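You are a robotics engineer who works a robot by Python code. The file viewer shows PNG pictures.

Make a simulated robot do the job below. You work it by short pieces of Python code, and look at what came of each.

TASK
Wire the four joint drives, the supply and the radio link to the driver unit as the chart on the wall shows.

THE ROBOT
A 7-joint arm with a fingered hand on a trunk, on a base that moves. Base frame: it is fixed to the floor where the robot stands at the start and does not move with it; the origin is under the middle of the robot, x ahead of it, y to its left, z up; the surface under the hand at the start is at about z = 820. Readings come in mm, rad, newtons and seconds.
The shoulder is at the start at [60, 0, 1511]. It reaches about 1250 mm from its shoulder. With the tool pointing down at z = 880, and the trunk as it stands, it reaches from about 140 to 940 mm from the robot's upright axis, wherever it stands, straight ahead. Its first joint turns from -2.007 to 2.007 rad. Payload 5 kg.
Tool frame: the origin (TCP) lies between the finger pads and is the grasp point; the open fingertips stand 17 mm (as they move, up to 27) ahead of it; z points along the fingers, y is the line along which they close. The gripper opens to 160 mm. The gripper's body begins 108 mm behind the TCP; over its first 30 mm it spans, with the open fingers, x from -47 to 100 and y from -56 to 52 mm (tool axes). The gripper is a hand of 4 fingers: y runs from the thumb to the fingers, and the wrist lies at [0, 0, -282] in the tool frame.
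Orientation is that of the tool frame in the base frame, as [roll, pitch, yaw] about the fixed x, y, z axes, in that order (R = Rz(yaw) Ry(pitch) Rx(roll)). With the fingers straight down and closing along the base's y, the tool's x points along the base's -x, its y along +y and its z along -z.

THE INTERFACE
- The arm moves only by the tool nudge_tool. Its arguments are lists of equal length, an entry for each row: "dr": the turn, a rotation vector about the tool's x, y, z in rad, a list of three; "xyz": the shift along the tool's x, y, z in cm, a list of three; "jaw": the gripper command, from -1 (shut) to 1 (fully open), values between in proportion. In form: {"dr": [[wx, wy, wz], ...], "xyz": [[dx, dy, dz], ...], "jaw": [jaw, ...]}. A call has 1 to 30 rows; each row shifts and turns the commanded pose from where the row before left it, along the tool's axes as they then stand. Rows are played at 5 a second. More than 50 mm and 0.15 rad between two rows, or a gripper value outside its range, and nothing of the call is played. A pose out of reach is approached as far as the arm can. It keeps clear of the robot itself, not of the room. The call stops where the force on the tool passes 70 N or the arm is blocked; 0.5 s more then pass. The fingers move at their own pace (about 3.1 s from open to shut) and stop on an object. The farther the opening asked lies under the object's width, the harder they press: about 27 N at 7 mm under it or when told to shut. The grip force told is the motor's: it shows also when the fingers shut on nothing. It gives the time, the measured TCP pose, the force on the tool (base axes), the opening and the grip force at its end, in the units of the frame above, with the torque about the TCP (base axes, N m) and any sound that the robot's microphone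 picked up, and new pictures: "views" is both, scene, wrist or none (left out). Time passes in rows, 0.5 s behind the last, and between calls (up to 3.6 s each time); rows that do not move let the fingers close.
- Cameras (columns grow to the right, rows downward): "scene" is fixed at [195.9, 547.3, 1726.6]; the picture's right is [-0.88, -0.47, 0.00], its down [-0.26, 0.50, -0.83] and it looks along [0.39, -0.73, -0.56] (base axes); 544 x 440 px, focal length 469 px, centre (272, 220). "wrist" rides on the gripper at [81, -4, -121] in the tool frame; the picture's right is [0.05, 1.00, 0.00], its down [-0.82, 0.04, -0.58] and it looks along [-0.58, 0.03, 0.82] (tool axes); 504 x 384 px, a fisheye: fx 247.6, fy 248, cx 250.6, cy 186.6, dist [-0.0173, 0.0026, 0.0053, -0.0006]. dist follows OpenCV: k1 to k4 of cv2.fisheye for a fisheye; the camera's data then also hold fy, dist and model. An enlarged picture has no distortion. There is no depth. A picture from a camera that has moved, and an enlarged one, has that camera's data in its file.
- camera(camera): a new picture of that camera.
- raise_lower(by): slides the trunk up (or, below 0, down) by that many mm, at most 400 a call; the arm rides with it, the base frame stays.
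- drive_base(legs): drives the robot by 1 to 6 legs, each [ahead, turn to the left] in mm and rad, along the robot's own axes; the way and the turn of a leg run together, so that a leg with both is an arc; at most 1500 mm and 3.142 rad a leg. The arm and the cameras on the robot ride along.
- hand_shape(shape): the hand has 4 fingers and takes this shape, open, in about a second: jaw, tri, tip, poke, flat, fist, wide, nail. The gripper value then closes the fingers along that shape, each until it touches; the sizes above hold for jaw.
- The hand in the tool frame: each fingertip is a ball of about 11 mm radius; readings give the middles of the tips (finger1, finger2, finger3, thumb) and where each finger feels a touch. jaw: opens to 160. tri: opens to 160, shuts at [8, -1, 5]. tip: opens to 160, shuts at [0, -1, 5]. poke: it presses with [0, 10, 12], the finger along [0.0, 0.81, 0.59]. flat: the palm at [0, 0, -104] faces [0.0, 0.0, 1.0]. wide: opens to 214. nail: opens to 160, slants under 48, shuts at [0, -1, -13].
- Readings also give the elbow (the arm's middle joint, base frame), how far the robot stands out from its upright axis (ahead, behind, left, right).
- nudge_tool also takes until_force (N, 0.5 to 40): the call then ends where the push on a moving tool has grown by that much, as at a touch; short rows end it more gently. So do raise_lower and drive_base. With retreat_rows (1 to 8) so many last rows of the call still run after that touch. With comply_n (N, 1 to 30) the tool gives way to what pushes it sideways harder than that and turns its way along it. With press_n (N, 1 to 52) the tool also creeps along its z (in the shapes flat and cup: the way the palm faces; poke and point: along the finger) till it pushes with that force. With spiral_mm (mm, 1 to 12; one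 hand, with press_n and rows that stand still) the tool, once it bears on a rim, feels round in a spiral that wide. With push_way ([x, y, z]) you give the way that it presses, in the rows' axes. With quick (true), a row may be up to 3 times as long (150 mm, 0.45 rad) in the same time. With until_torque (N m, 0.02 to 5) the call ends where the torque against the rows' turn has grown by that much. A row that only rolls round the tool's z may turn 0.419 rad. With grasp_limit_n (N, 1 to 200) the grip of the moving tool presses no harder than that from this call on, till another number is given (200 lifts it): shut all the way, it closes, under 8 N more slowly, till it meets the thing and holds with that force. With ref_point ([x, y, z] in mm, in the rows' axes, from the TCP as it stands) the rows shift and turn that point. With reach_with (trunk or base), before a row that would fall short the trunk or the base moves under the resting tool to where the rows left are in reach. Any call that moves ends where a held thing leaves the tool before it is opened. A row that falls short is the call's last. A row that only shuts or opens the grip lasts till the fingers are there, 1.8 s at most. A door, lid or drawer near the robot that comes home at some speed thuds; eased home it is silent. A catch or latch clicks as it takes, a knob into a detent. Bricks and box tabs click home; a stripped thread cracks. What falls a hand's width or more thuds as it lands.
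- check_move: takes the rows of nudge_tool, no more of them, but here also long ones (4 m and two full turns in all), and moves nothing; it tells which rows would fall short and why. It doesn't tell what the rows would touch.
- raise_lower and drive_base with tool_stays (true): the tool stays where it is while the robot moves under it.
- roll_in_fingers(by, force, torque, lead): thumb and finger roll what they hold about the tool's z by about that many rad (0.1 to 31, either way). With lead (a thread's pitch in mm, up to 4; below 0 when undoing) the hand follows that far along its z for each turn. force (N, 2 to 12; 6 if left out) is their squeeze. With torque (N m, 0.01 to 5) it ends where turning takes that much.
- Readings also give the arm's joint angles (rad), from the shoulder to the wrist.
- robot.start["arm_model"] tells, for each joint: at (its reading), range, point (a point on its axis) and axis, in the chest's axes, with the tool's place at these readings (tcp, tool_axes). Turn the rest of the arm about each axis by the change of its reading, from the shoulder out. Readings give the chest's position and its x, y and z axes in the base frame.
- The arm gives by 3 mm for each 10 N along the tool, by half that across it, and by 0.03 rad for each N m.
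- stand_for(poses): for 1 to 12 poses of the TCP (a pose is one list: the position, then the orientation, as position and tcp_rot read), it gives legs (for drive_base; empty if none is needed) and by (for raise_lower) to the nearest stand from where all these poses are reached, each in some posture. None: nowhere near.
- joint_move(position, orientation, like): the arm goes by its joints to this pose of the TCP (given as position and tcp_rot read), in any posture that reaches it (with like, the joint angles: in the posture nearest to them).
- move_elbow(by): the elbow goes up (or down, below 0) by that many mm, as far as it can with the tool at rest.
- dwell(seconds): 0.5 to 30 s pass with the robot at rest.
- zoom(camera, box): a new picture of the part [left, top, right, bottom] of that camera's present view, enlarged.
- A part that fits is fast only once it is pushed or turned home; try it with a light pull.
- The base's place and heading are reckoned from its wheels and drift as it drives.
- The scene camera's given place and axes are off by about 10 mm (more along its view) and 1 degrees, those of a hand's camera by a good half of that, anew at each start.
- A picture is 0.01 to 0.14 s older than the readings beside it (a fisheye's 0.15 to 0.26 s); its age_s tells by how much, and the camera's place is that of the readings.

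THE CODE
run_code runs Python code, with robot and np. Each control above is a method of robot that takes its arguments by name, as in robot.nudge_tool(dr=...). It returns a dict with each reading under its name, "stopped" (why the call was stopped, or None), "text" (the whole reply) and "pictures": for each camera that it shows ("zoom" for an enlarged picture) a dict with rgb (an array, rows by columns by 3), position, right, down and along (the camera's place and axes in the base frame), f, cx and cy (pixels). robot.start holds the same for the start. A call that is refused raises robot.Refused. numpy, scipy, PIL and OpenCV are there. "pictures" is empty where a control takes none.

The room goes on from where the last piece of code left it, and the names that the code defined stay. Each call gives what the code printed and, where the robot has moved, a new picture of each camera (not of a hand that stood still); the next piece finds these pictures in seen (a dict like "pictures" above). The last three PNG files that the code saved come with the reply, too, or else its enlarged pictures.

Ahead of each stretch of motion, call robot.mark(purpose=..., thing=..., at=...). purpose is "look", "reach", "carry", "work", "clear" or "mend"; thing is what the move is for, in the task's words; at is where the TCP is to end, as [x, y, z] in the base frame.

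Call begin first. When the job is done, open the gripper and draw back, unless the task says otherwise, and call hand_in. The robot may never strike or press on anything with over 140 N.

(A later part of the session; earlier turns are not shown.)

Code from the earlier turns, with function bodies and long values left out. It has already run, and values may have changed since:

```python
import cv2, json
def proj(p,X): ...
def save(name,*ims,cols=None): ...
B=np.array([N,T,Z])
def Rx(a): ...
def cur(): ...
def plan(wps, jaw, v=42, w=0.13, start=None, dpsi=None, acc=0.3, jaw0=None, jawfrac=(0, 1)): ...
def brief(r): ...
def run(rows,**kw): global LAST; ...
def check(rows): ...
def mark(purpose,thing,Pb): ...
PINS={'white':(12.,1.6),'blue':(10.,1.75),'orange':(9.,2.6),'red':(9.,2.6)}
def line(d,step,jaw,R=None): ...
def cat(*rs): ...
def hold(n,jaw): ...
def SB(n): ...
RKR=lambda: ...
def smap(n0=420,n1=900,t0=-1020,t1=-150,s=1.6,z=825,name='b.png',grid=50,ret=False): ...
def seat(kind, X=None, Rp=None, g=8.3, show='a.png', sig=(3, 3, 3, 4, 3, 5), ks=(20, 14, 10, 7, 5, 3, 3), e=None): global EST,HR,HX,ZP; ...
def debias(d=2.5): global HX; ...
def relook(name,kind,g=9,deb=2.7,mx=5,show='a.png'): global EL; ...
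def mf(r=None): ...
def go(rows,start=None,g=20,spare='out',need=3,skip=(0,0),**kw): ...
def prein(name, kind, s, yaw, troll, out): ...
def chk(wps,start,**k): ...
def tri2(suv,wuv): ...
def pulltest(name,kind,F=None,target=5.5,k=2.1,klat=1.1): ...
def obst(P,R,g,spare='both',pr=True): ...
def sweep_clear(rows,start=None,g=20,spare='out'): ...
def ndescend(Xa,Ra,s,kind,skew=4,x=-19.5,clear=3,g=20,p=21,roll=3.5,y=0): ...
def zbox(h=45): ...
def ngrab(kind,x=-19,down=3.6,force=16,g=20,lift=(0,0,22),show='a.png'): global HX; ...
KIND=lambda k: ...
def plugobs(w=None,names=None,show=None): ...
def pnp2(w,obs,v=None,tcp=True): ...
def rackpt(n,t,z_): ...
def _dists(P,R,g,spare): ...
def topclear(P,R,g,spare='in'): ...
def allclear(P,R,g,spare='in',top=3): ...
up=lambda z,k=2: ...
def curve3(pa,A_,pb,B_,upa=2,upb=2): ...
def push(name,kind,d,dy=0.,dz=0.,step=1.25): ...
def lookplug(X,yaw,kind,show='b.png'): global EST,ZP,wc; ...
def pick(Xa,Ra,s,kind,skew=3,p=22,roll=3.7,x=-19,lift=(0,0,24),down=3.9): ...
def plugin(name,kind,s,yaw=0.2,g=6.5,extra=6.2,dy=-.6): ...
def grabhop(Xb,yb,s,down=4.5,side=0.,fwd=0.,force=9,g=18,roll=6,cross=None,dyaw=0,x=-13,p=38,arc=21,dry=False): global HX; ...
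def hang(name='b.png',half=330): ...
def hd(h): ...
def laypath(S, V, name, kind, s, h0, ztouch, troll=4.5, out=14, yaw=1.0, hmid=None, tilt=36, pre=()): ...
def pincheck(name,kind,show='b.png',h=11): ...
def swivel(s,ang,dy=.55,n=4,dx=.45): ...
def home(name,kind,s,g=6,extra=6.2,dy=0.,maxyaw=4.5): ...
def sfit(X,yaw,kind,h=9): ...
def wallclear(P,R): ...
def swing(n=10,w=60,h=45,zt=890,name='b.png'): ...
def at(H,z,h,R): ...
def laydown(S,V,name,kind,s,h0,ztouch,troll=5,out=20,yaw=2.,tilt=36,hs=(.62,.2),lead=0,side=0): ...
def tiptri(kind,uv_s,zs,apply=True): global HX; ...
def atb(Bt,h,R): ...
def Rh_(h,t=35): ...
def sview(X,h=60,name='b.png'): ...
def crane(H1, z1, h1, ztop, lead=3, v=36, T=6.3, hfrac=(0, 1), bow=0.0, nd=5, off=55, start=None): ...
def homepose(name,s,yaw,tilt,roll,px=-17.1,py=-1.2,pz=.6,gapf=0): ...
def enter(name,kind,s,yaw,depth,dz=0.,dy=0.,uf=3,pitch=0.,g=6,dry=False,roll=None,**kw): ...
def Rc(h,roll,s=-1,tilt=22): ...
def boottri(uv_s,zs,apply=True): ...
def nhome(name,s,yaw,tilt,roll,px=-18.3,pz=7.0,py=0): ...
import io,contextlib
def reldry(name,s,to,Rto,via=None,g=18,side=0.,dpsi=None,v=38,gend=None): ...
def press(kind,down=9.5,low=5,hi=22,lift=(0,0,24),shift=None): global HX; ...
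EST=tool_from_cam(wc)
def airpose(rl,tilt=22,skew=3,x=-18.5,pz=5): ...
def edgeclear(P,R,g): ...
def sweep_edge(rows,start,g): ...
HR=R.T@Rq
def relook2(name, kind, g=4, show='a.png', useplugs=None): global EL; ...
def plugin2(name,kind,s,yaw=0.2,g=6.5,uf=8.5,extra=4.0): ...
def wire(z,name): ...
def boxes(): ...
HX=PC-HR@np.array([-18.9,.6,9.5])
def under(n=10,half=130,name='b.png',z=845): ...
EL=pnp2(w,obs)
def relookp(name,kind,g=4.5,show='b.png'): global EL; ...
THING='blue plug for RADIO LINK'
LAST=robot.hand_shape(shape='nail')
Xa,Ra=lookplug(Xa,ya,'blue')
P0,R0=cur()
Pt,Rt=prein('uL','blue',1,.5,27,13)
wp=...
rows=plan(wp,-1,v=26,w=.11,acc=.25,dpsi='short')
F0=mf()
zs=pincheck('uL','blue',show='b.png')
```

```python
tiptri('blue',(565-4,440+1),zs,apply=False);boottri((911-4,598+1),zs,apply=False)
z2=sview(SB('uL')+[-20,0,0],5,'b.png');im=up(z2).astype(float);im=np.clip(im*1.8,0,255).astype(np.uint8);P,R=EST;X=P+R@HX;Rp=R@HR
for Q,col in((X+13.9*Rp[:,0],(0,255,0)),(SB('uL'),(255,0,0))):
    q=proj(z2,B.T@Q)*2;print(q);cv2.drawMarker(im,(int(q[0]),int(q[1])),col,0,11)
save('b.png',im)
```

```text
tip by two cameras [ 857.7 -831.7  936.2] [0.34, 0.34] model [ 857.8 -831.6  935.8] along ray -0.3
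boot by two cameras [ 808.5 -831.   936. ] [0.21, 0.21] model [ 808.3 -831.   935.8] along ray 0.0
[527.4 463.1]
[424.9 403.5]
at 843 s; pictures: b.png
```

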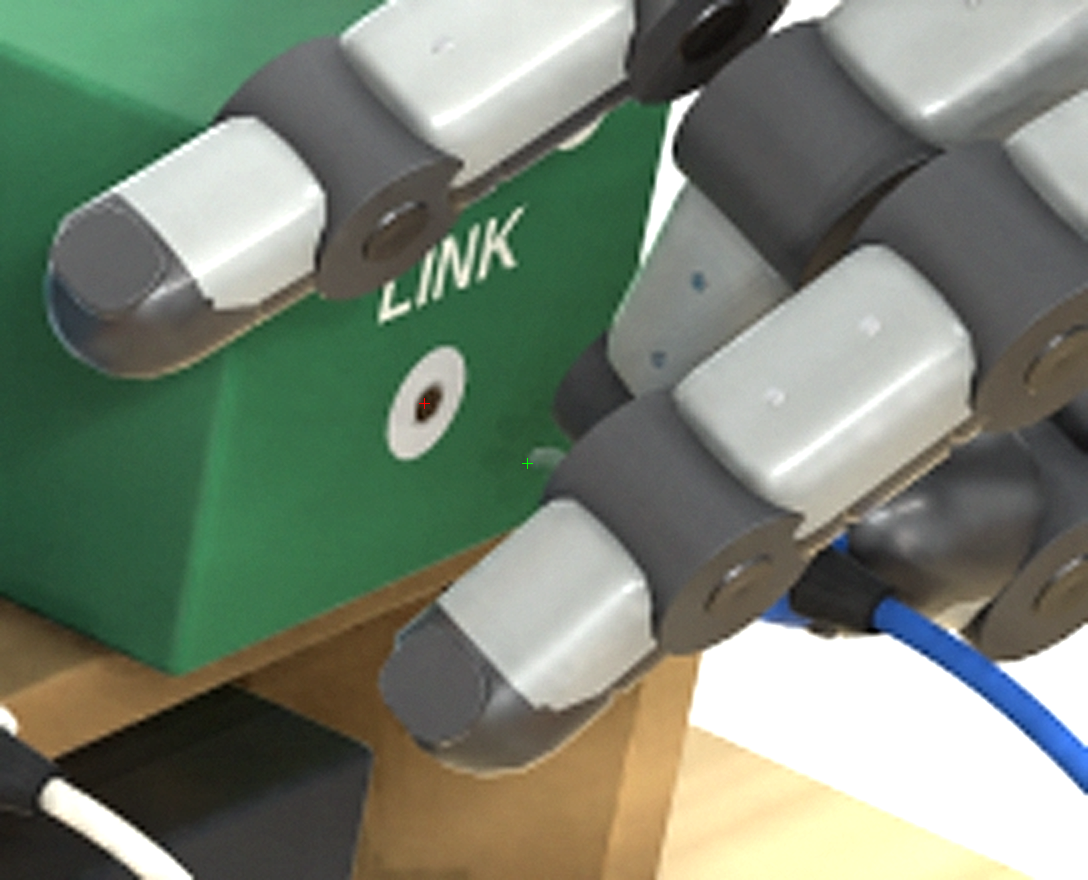

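```python
debias(.15)
ok=plugin('uL','blue',1,yaw=.2,g=6.6,extra=5.8,dy=-.5);print(ok)
```

```text
at the mouth: sparenail/drv-180 -5.9, spare/drv-180 -4.5, th/radio 9.5, thnail/radio 11.3 | home: sparenail/drv-180 -5.9, spare/drv-180 -4.5, th/radio 8.5
t 846.6 P [ 848.8 -826.2  935.5] psi -2.7 F [ 1.3 -0.3 -1.3] gap 6.7 16.3 q [ 0.81  1.71  1.09  0.24  2.62 -1.43  0.71] ch 1349.3 stopped: stopped in row 15: the force on the tool changed by as much as was asked; the commanded pose now lies on the row's line, as far along as the tool got
   > touch: [-, [0.0, 5.1, -11.3], [-27.0, 99.2, 9.9], [0.0, -8.3, -12.4]]
   > joints allow a turn about the tool's z of: [2.269, -3.665]
   > stopped in row 15: the force on the tool changed by as much as was asked; the commanded pose now lies on the row's line, as far along as the tool got
   mean F (bench) [ 1.3 -0.3 -1.3]
   wedge: f2 x 1 z -1 deg (r 8.1) | th x 3 z 16 deg (r 9.3)
pnp [] cost 0.0 shift [0. 0. 0.] turn [0. 0. 0.]
plug [ 866.5 -829.2  938. ] rpy [24.8  0.1  0. ] | pinch in plug axes [-22.2  -0.5   7.5] tool y in plug axes (skew,roll) 2.4 2.5 tilt 21.1 | tool [ 849.1 -826.4  934. ]
tip-socket [ 8.4  0.9 -0.3] face gap 5.5
t 849.3 P [ 853.1 -827.   935.8] psi -3.2 F [-10.   -3.1  -1.6] gap 5.9 27.3 q [ 0.83  1.73  1.31  0.27  2.38 -1.42  0.75] ch 1354.3 stopped: None
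   > mean force: [-9.97, 1.23, -0.63]
   > touch: [-, [0.8, 6.0, -11.2], [-26.9, 99.3, 9.5], [-1.3, -8.2, -9.9]]
   > joints allow a turn about the tool's z of: [0.0, 0.0]
   mean F (bench) [-9.6 -3.  -0.6]
pnp [] cost 0.0 shift [0. 0. 0.] turn [0. 0. 0.]
plug [ 867.7 -830.   940.4] rpy [24.9  0.2 -0.3] | pinch in plug axes [-21.6  -0.6   7.6] tool y in plug axes (skew,roll) 2.3 1.9 tilt 21.4 | tool [ 850.9 -827.3  936.4]
tip-socket [9.6 0.1 2. ] face gap 4.3
None
at 849 s; pictures: scene, wrist, c.png, b.png
```

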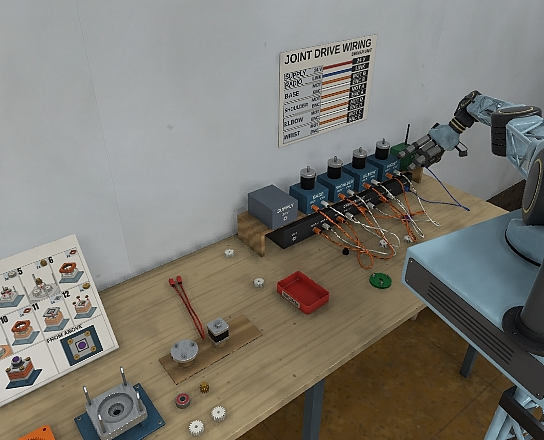

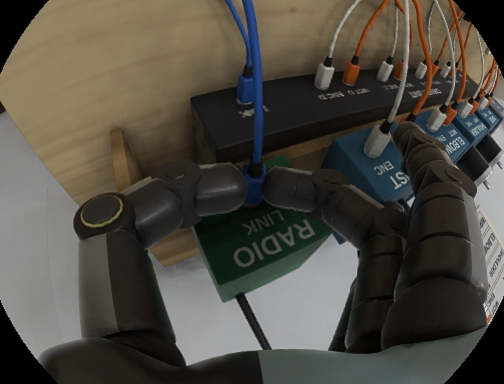

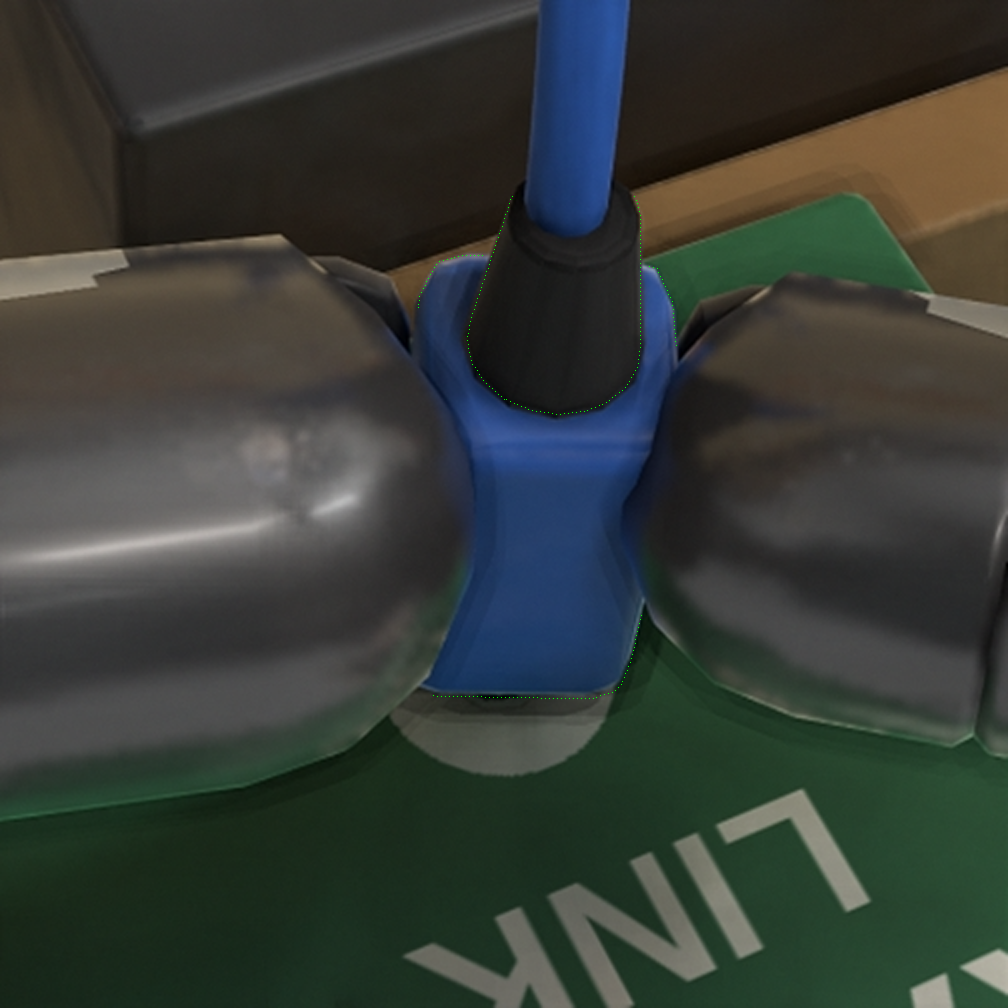

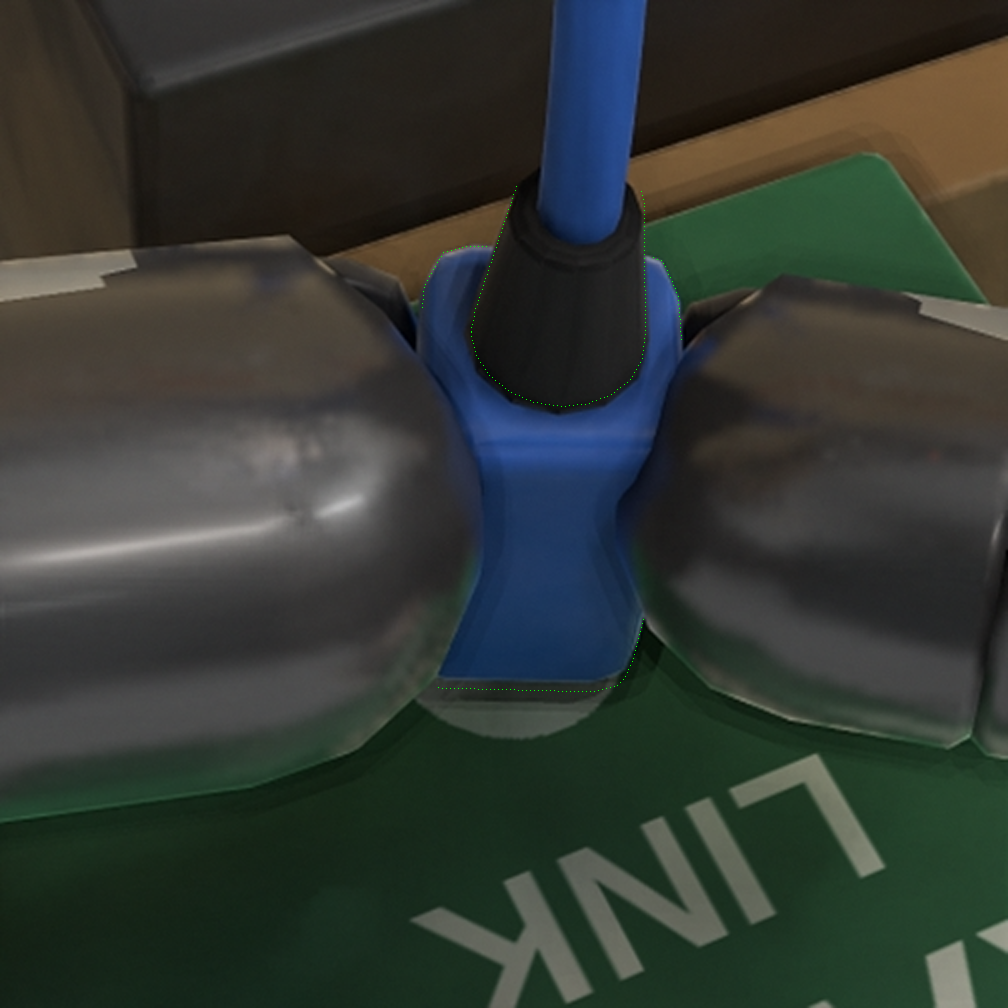

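```python
print(LAST['text'])
P,R=cur();print('f3',P+R@np.array(LAST['fingertips'][2]),'touch',P+R@np.array(LAST['touch'][2]))
print(allclear(P,R,6,'in',top=5));print(allclear(P,R,6,'out',top=5))
X,Rp=relookp('uL','blue',g=6,show='a.png')
zs=sview(SB('uL')+[-10,40,10],18,'b.png')
```

```text
t: 849.3
position: [436.6, -1105.0, 935.8]
tcp_rot: [2.641, 0.345, 2.572]
force: [-10.4, 1.3, -1.6]
mean force: [-9.97, 1.23, -0.63]
ft_torque: [0.06, -0.07, -0.12]
finger_gap: 5.9
finger_force: 27.3
shape: nail
fingertips: [[30.3, 94.7, 4.0], [0.1, 13.6, -12.0], [-30.1, 102.8, 0.7], [-0.4, -17.2, -15.0]]
touch: [-, [0.8, 6.0, -11.2], [-26.9, 99.3, 9.5], [-1.3, -8.2, -9.9]]
joint angles: [0.834, 1.733, 1.311, 0.271, 2.384, -1.415, 0.752]
elbow: [160.6, -737.1, 1263.4]
joints allow a turn about the tool's z of: [0.0, 0.0]
trunk travel left (down, up): [-707.0, 283.0]
robot x, y, heading: [9.1, -220.7, -0.613]
stands out: [879.0, 310.0, 350.0, 683.0]
chest position: [10.3, -221.4, 1354.3]
chest axes: [[0.8165, -0.5773, 0.0003], [0.5773, 0.8165, 0.0004], [-0.0005, -0.0002, 1.0]]
f3 [ 877.9 -739.1  991.8] touch [ 878.2 -738.   981.9]
sparenail/drv-180 -4.7, spare/drv-180 -3.5, th/radio 10.9, thnail/radio 12.6, f2nail/radio 13.5
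th/radio 10.9, thnail/radio 12.6, f2nail/radio 13.5, f2/radio 14.1, sparenail/mot-180 21.9
pnp2 ['lCE', 'lDM', 'lDE', 'lCM', 'uEM', 'uEE', 'uWE', 'lAE', 'lBE', 'lBM', 'uSE', 'lAM', 'lL']  cost 10.1 shift [ 0.5 -0.2 -1.3] turn [ 0.04 -0.06  0.02]
plug [ 868.2 -830.2  939. ] rpy [25.3  0.4 -0.2] | pinch in plug axes [-21.7  -0.5   7.5] tool y in plug axes (skew,roll) 2.2 1.5 tilt 21.6 | tool [ 851.4 -827.6  935. ]
tip-socket [10.1 -0.1  0.5] face gap 3.8
at 849 s; pictures: a.png, b.png
```

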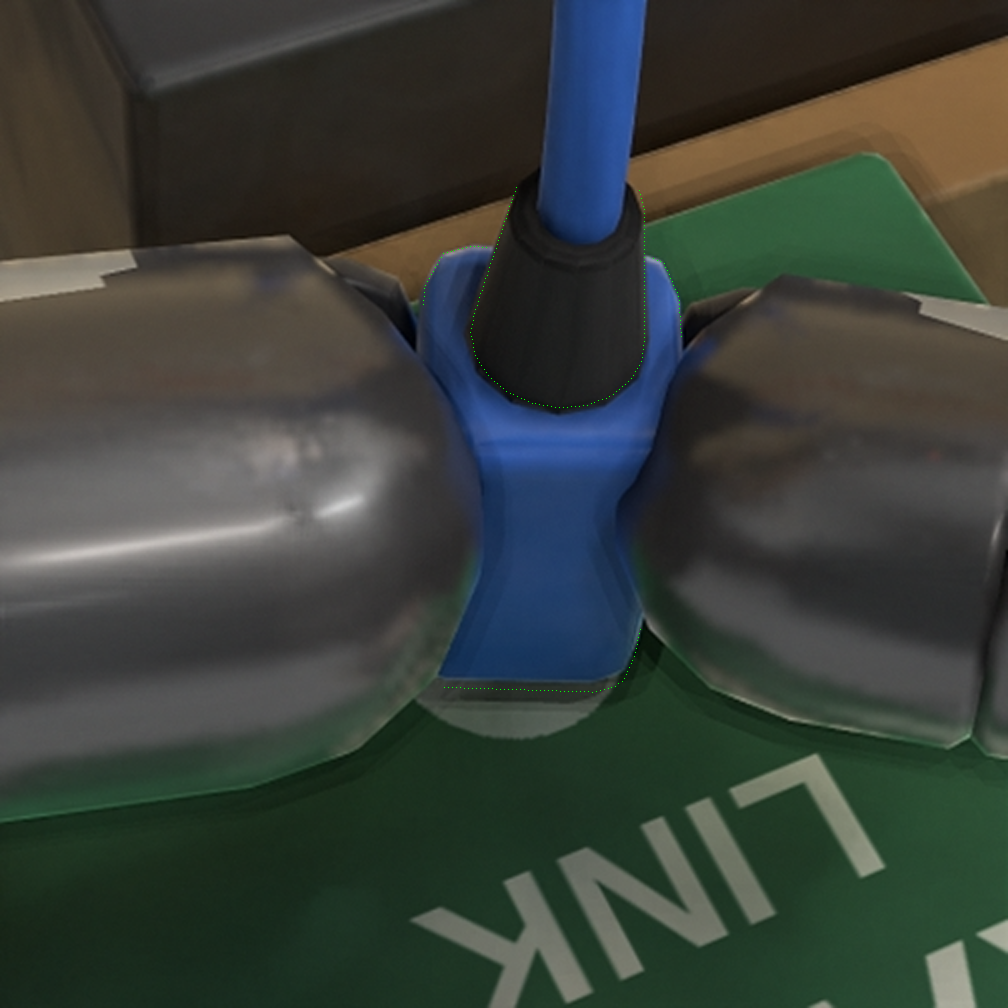

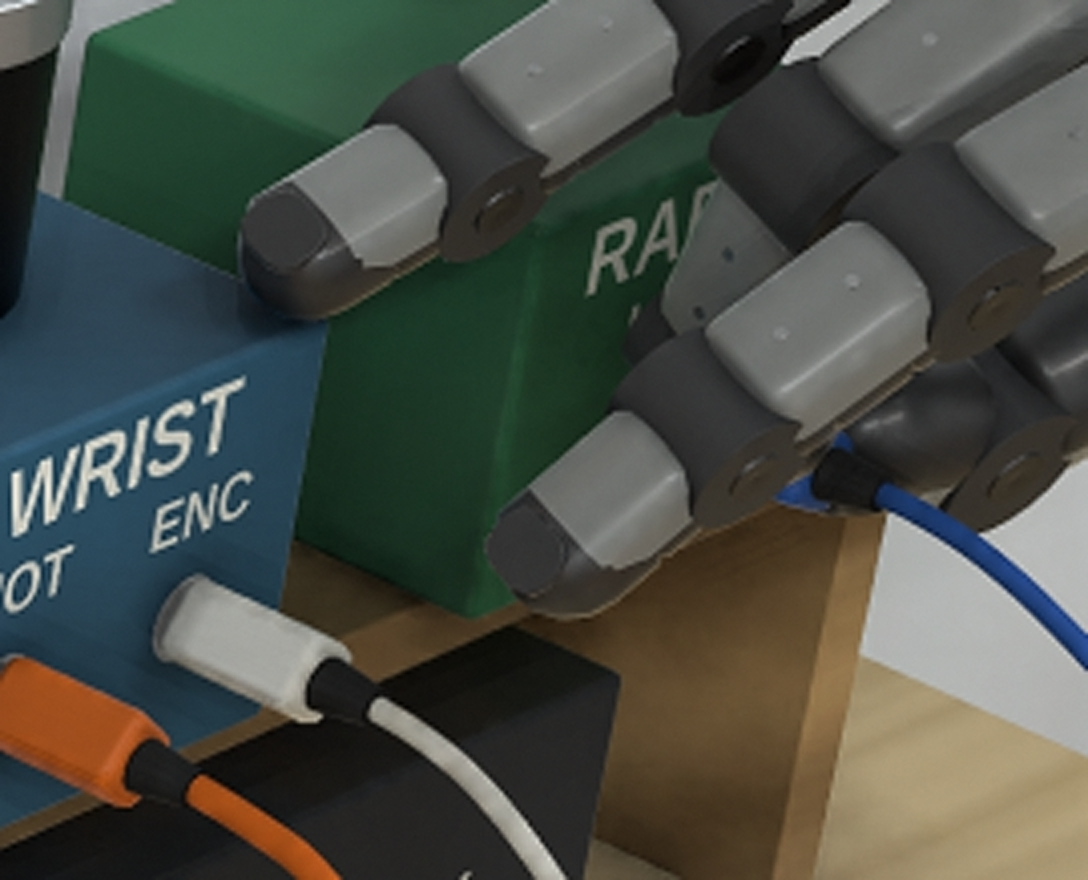

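```python
P0,R0=cur()
for d in(2,4,6,10):
    print(d,robot.check_move(**line([d,0,0],2,-1,R0))['text'])
```

```text
2 would fall short: row 1 (row 1: the arm is stretched; short by 4.0 mm and 0.0 rad; the last pose is in reach with the trunk moved by -50.0 mm; with reach_with the robot looks for a place from which the rows are in reach)
fingertips at the last pose, as now bent (base frame): [[452.0, -1011.0, 966.0], [440.0, -1098.0, 952.0], [501.0, -1035.0, 992.0], [429.0, -1124.0, 941.0]]
4 would fall short: row 1 (row 1: the arm is stretched; short by 4.0 mm and 0.0 rad; the last pose is in reach with the trunk moved by -50.0 mm; with reach_with the robot looks for a place from which the rows are in reach)
fingertips at the last pose, as now bent (base frame): [[454.0, -1012.0, 966.0], [442.0, -1099.0, 952.0], [503.0, -1036.0, 992.0], [431.0, -1124.0, 941.0]]
6 would fall short: row 1 (row 1: the arm is stretched; short by 4.0 mm and 0.0 rad; the last pose is in reach with the trunk moved by -50.0 mm; with reach_with the robot looks for a place from which the rows are in reach)
fingertips at the last pose, as now bent (base frame): [[456.0, -1013.0, 966.0], [444.0, -1100.0, 952.0], [504.0, -1037.0, 992.0], [433.0, -1125.0, 941.0]]
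10 would fall short: row 1, 4 (row 1: the arm is stretched; short by 4.0 mm and 0.0 rad; the last pose is in reach with the trunk moved by -50.0 mm; with reach_with the robot looks for a place from which the rows are in reach)
fingertips at the last pose, as now bent (base frame): [[459.0, -1014.0, 966.0], [448.0, -1101.0, 952.0], [508.0, -1039.0, 992.0], [436.0, -1127.0, 941.0]]
at 849 s; pictures: scene, wrist
```

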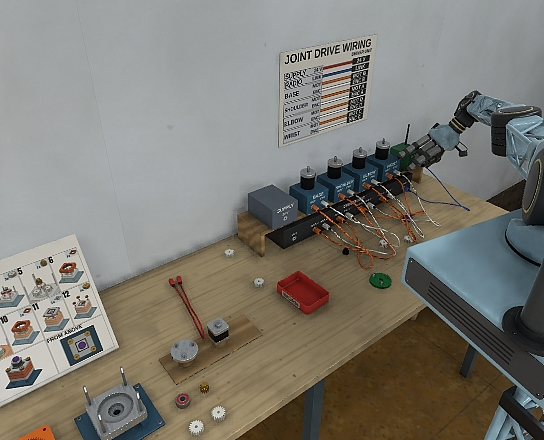

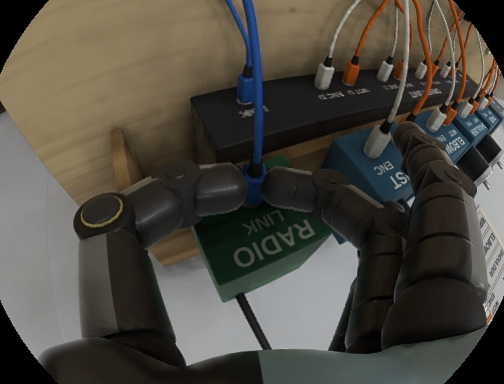

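```python
mark('work','press the blue plug home in RADIO LINK',P0+[3,0,0])
LAST=r=robot.raise_lower(by=-50,tool_stays=True,until_force=12);brief(r);mf();print(r['text'])
X,Rp=relookp('uL','blue',g=6,show='a.png')
```

```text
t 849.8 P [ 853.2 -826.9  935.8] psi -3.2 F [-9.4 -3.7 -1.3] gap 5.9 27.1 q [ 0.83  1.73  1.31  0.27  2.39 -1.42  0.75] ch 1354.3 stopped: None
   > touch: [-, [1.2, 5.3, -10.9], [-26.9, 99.4, 8.8], [-1.4, -7.8, -9.4]]
   > out of reach, approached as far as the arm can: row 1
   mean F (bench) [-9.4 -3.7 -1.3]
t: 849.8
position: [436.7, -1105.0, 935.8]
tcp_rot: [2.641, 0.347, 2.572]
force: [-10.1, 0.5, -1.3]
ft_torque: [0.04, -0.12, -0.12]
finger_gap: 5.9
finger_force: 27.1
shape: nail
fingertips: [[30.3, 94.7, 4.0], [0.1, 13.6, -12.0], [-30.1, 102.8, 0.7], [-0.4, -17.2, -15.0]]
touch: [-, [1.2, 5.3, -10.9], [-26.9, 99.4, 8.8], [-1.4, -7.8, -9.4]]
joint angles: [0.834, 1.733, 1.311, 0.271, 2.386, -1.415, 0.754]
elbow: [160.6, -737.1, 1263.4]
out of reach, approached as far as the arm can: row 1
trunk travel left (down, up): [-707.0, 283.0]
robot x, y, heading: [9.1, -220.7, -0.613]
stands out: [879.0, 310.0, 350.0, 684.0]
chest position: [10.2, -221.5, 1354.3]
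chest axes: [[0.8166, -0.5772, 0.0004], [0.5772, 0.8166, 0.0006], [-0.0006, -0.0002, 1.0]]
pnp2 ['lCE', 'lDM', 'lDE', 'lCM', 'uEM', 'uEE', 'uWE', 'lAE', 'lBE', 'lBM', 'uSE', 'lAM', 'lL']  cost 10.0 shift [ 0.6  0.1 -1.2] turn [ 0.04 -0.09  0.02]
plug [ 868.3 -830.2  939. ] rpy [25.7  0.6 -0.1] | pinch in plug axes [-21.7  -0.4   7.4] tool y in plug axes (skew,roll) 2.3 1.1 tilt 21.8 | tool [ 851.5 -827.5  935. ]
tip-socket [10.2 -0.1  0.5] face gap 3.7
at 850 s; pictures: scene, wrist, a.png
```

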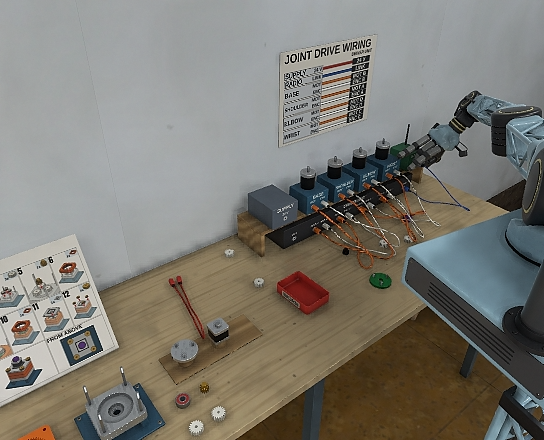

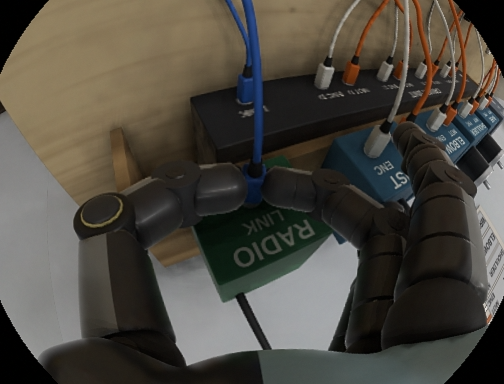

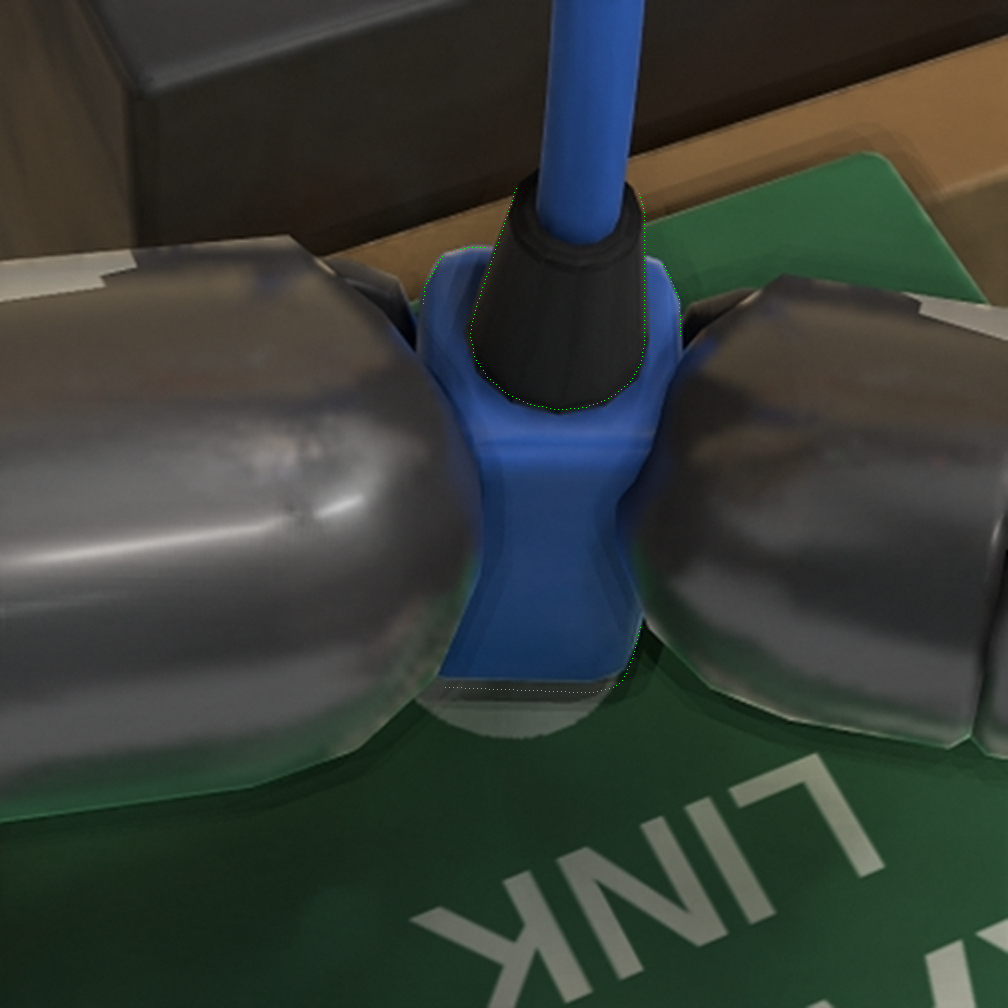

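```python
P0,R0=cur()
for d in(-3,-5,-7):
    print(d,robot.check_move(**line([d,-.8,0],9,-1,R0))['text'][:150])
r=run(cat(line([-6,-1,0],6,-1,R0),hold(1,-1)));mf()
if 'out of reach' not in r['text']:
    LAST=r=robot.raise_lower(by=-60,tool_stays=True,until_force=12);brief(r);mf()
X,Rp=relookp('uL','blue',g=6,show='a.png')
```

```text
-3 every row is in reach
fingertips at the last pose, as now bent (base frame): [[447.0, -1008.0, 966.0], [435.0, -1095.0, 952.0], [496.0, -1032.0, 993.0
-5 every row is in reach
fingertips at the last pose, as now bent (base frame): [[445.0, -1007.0, 966.0], [434.0, -1094.0, 953.0], [494.0, -1031.0, 993.0
-7 every row is in reach
fingertips at the last pose, as now bent (base frame): [[443.0, -1006.0, 966.0], [432.0, -1093.0, 952.0], [492.0, -1030.0, 993.0
t 850.6 P [ 850.7 -825.3  936. ] psi -3.2 F [ 2.9 -4.3 -1.9] gap 5.1 27.3 q [ 0.87  1.72  1.28  0.35  2.4  -1.38  0.78] ch 1354.7 stopped: None
   > touch: [-, [1.2, 5.0, -10.4], [-26.7, 98.6, 10.2], [-3.2, -7.5, -9.4]]
   > joints allow a turn about the tool's z of: [2.269, -3.84]
   mean F (bench) [ 2.9 -4.3 -1.9]
t 854.8 P [ 851.  -826.8  936.3] psi -3.2 F [ 1.8 -3.1 -1. ] gap 4.5 27.5 q [ 0.94  1.63  1.24  0.5   2.45 -1.37  0.85] ch 1295.1 stopped: None
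   > touch: [-, [1.4, 4.7, -11.1], [-26.4, 99.2, 9.6], [-1.2, -8.5, -9.5]]
   mean F (bench) [ 1.9 -3.1 -1. ]
pnp2 ['lCE', 'lDM', 'lDE', 'lCM', 'uEM', 'uEE', 'uWE', 'lAE', 'lBE', 'lBM', 'uSE', 'lAM', 'lL']  cost 7.2 shift [-0.8 -1.4 -0.6] turn [0.05 0.01 0.04]
plug [ 866.6 -829.9  938.8] rpy [25.4  1.2 -0.6] | pinch in plug axes [-21.6  -0.2   7.4] tool y in plug axes (skew,roll) 3.0 1.3 tilt 22.1 | tool [ 850.  -826.7  935.1]
tip-socket [8.5 0.1 0.2] face gap 5.4
at 855 s; pictures: scene, wrist, a.png
```

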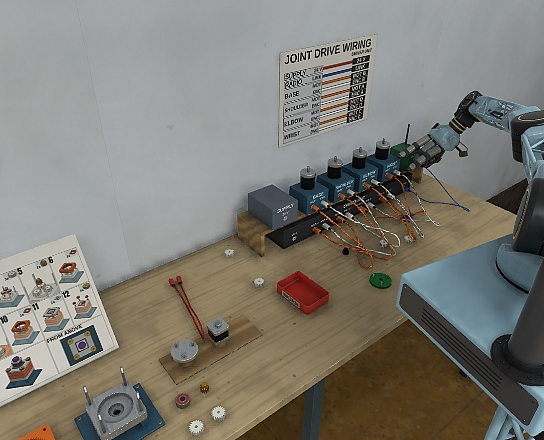

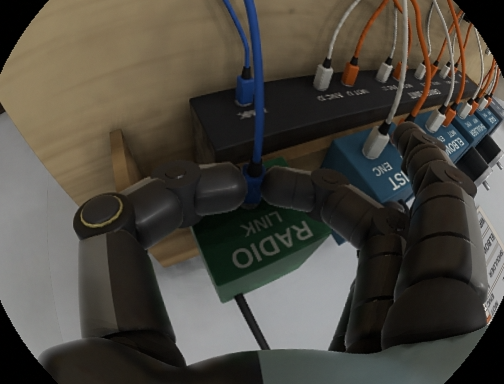

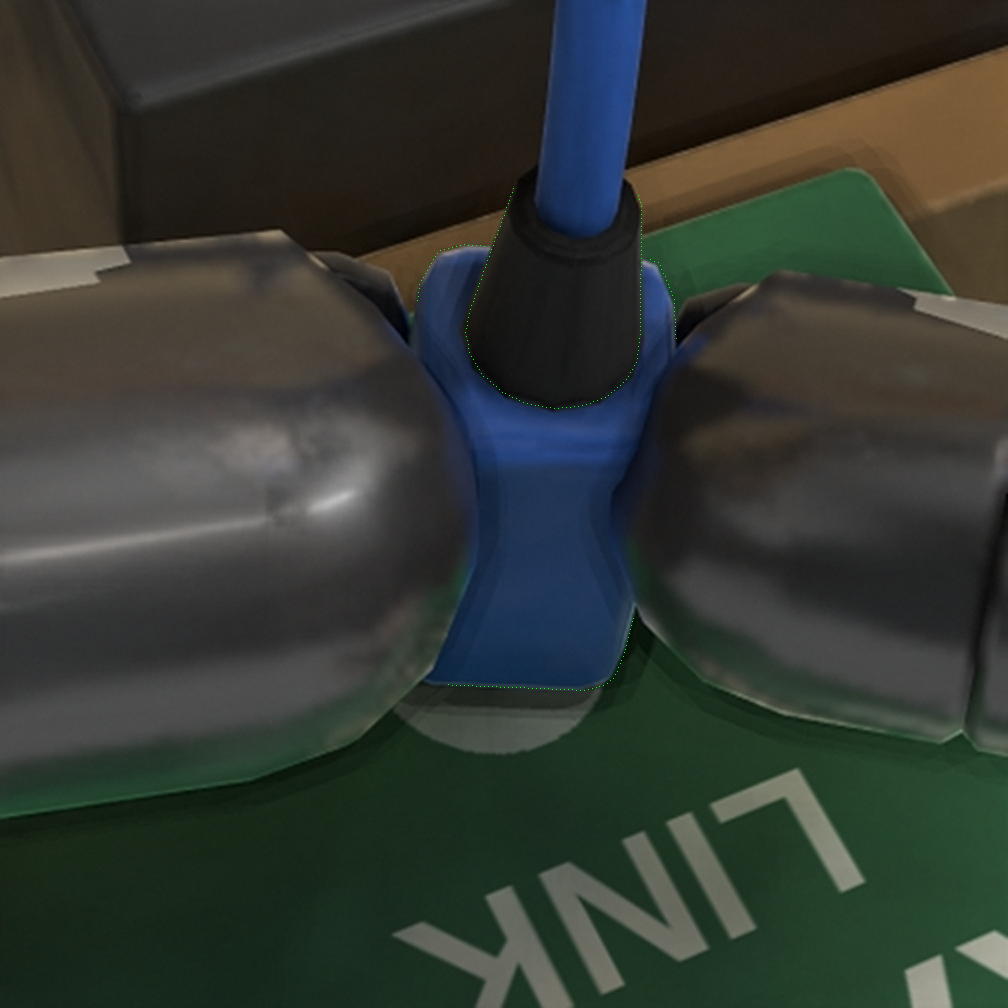

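```python
P0,R0=cur();c_=robot.check_move(**line([12.5,-1.4,-.4],1.25,-1,R0));print(c_['text'][:100])
if 'every row' in c_['text']:
    r,F=push('uL','blue',12.2,dy=-1.4,dz=-.4)
    X,Rp=relookp('uL','blue',g=5,show='b.png')
    if 'snap' in r['text'] or 'click' in r['text']: F=pulltest('uL','blue',F=F-F0*[0,1,1],target=4.5)
```

```text
every row is in reach
fingertips at the last pose, as now bent (base frame): [[455.0, -1013.0, 966.0
t 857.3 P [ 855.  -829.6  936. ] psi -3.0 F [-24.    6.4   0.1] gap 5.5 27.4 q [ 0.89  1.64  1.25  0.4   2.45 -1.41  0.82] ch 1294.7 stopped: None
   > mean force: [-19.72, 16.44, 0.77]
   > touch: [-, [-0.1, 6.0, -9.1], -, [1.3, -7.1, -10.4]]
   > joints allow a turn about the tool's z of: [2.094, -3.84]
   mean F (bench) [-24.7   6.9   0.8]
pnp2 ['lCE', 'lDM', 'lDE', 'lCM', 'uEM', 'uEE', 'uWE', 'lAE', 'lBE', 'lBM', 'uSE', 'lL']  cost 6.7 shift [ 0.  -0.1 -0.4] turn [ 0.09  0.   -0.01]
plug [ 870.7 -832.7  938.9] rpy [25.6  1.7 -2.2] | pinch in plug axes [-21.3  -0.5   7.4] tool y in plug axes (skew,roll) 5.0 1.1 tilt 21.9 | tool [ 854.4 -829.2  935.3]
tip-socket [12.6 -3.1  0.2] face gap 1.3
at 857 s; pictures: scene, wrist, b.png
```

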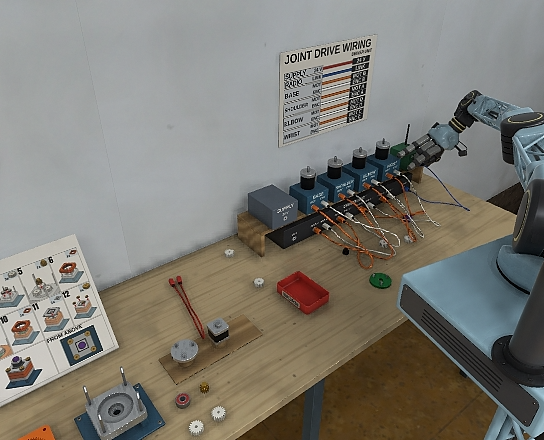

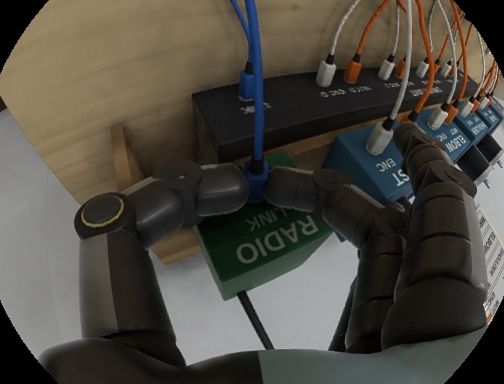

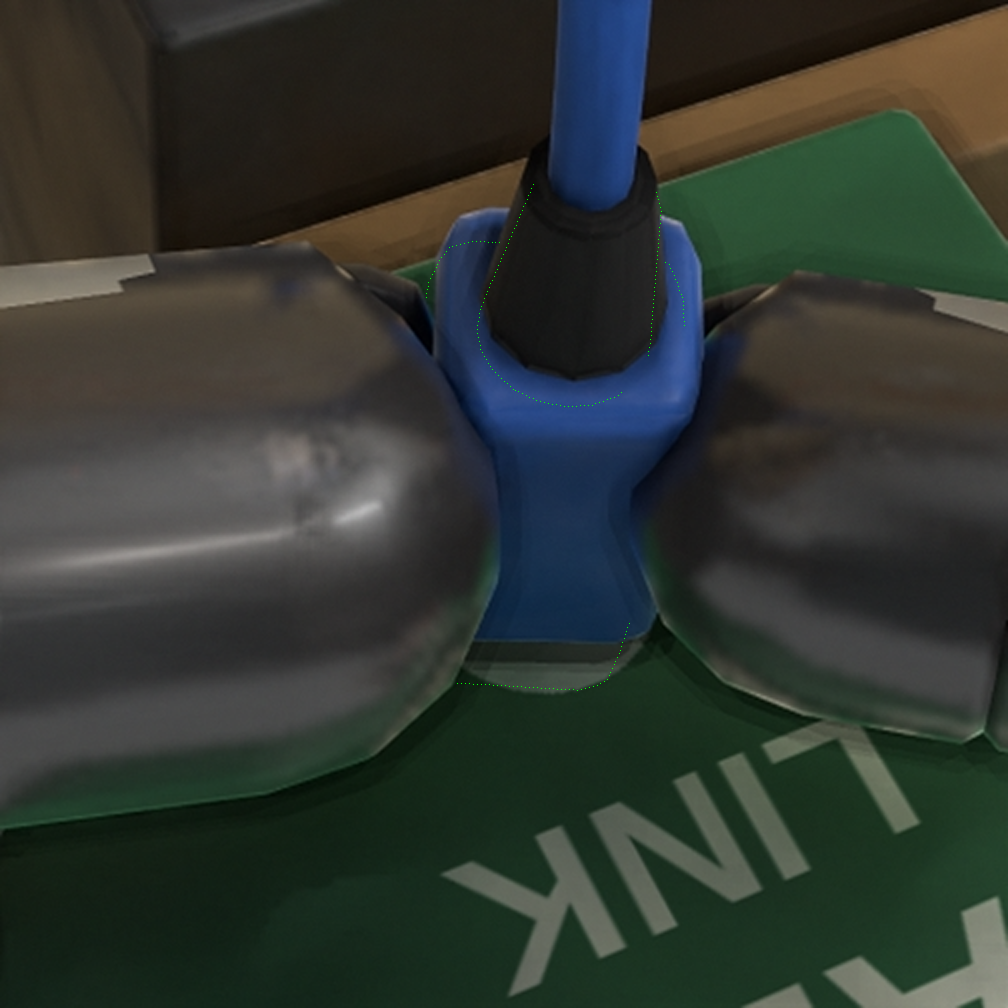

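```python
P,R=EST;X=P+R@HX;Rp=R@HR
X,Rp=seat('blue',X+[-2.5,1.5,0],RKR()@Rx(25),g=5.5,sig=(3,3,1.5,3,3,6),e=EL,show='a.png');print('tip-socket',X+13.9*Rp[:,0]-SB('uL'),'face',X-SB('uL'))
zs=sview(SB('uL')+[-20,0,0],5,'b.png');im=up(zs)
for Q,col in((X-35.6*Rp[:,0],(0,255,0)),(SB('uL')-[35.6,0,0],(255,0,0)),(SB('uL')-[38.6,0,0],(255,255,0))):
    q=proj(zs,B.T@Q)*2+[4,-1];cv2.drawMarker(im,(int(q[0]),int(q[1])),col,0,11)
save('b.png',im);print(LAST['ft_torque'],B@np.array(LAST['ft_torque']),LAST['fingertips'])
```

```text
plug [ 867.8 -830.3  938.5] rpy [25.7  3.5  3.1] | pinch in plug axes [-18.9  -1.    7.6] tool y in plug axes (skew,roll) 1.0 1.1 tilt 26.0 | tool [ 854.4 -829.2  935.3]
tip-socket [ 9.6  0.6 -0.7] face [-4.3 -0.2  0.1]
[-0.09, -0.2, -0.04] [ 0.  -0.2 -0. ] [[30.3, 94.7, 4.0], [0.1, 12.3, -11.8], [-30.0, 102.9, 1.8], [-0.3, -15.9, -15.1]]
at 857 s; pictures: a.png, b.png
```

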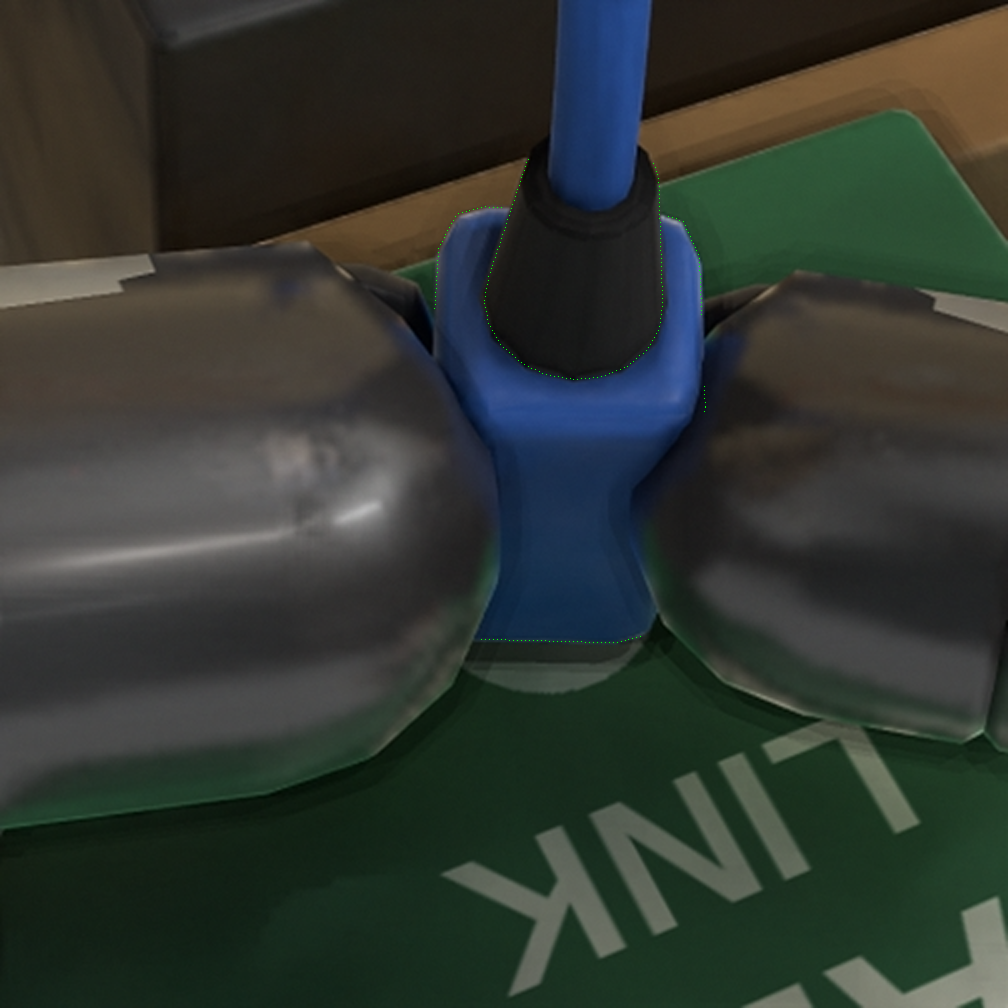

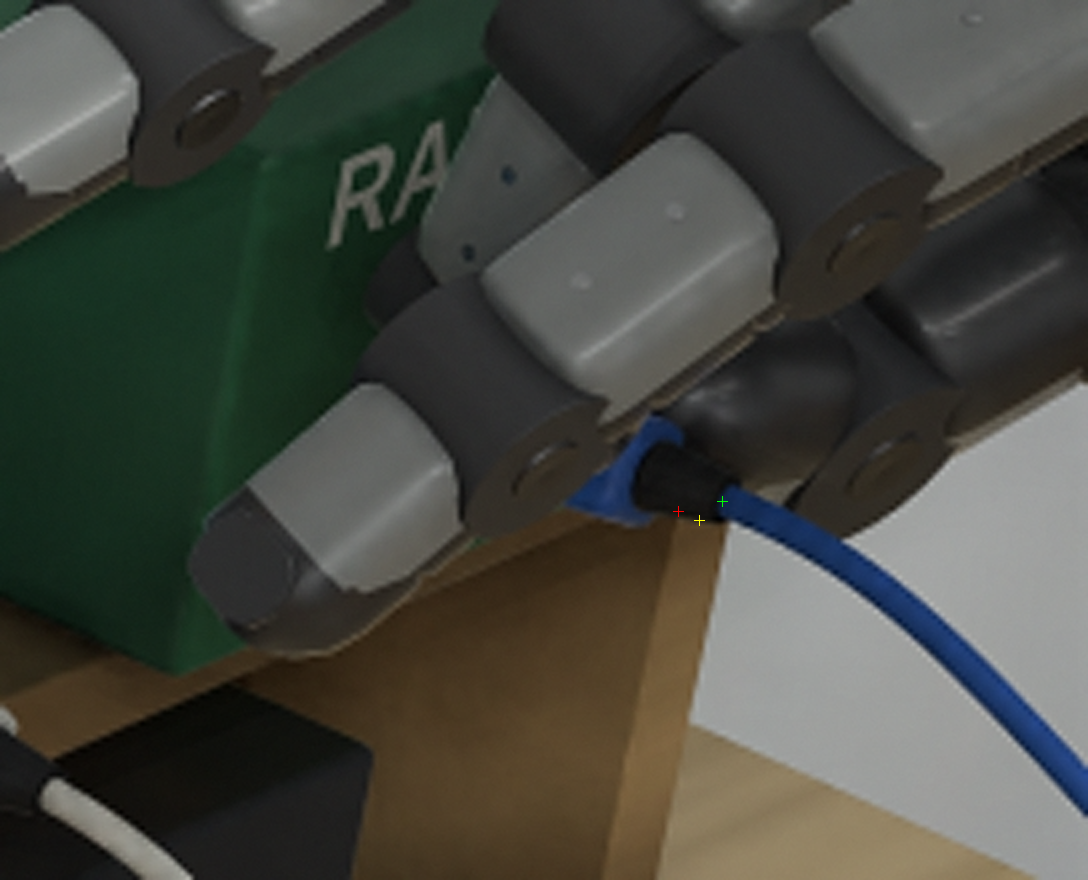

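```python
P0,R0=cur();mark('work','press the blue plug home in RADIO LINK',P0+[3,1.5,-1.5])
r=run(cat(line([-1.2,2.0,-2.2],.9,-1,R0),hold(2,-1)));F=mf()
def relookq(name,kind,g=5.5,show='a.png',roll=None):
    global EL
    with contextlib.redirect_stdout(io.StringIO()): w,obs=plugobs()
    EL=pnp2(w,obs);X,Rp=seat(kind,g=g,sig=(3,3,1.,3,2,6),e=EL,show=show);print('tip-socket',X+PINS[kind][0]*Rp[:,0]-SB(name),'face',X-SB(name));return X,Rp
X,Rp=relookq('uL','blue')
```

```text
t 858.6 P [ 855.2 -829.1  935.7] psi -3.2 F [-17.   -1.2   3. ] gap 5.6 26.7 q [ 0.9   1.64  1.25  0.43  2.45 -1.39  0.83] ch 1294.7 stopped: None
   > mean force: [-15.06, 6.17, 3.77]
   > touch: [-, [1.3, 6.3, -9.3], [-26.6, 98.9, 9.4], [-0.7, -6.9, -8.5]]
   > joints allow a turn about the tool's z of: [2.269, -3.84]
   mean F (bench) [-16.3  -0.6   3.8]
pnp2 ['lCE', 'lDM', 'lDE', 'lCM', 'uEM', 'uEE', 'uWE', 'lAE', 'lBE', 'lBM', 'uSE', 'lL']  cost 6.7 shift [-0.3 -0.5 -1.5] turn [ 0.03 -0.01  0.03]
plug [ 867.9 -830.3  938.6] rpy [26.1  3.   2.3] | pinch in plug axes [-18.4  -0.8   7.6] tool y in plug axes (skew,roll) 1.3 0.5 tilt 25.2 | tool [ 854.9 -828.8  935.2]
tip-socket [ 9.7  0.4 -0.5] face [-4.2 -0.1  0.2]
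at 859 s; pictures: scene, wrist, a.png
```

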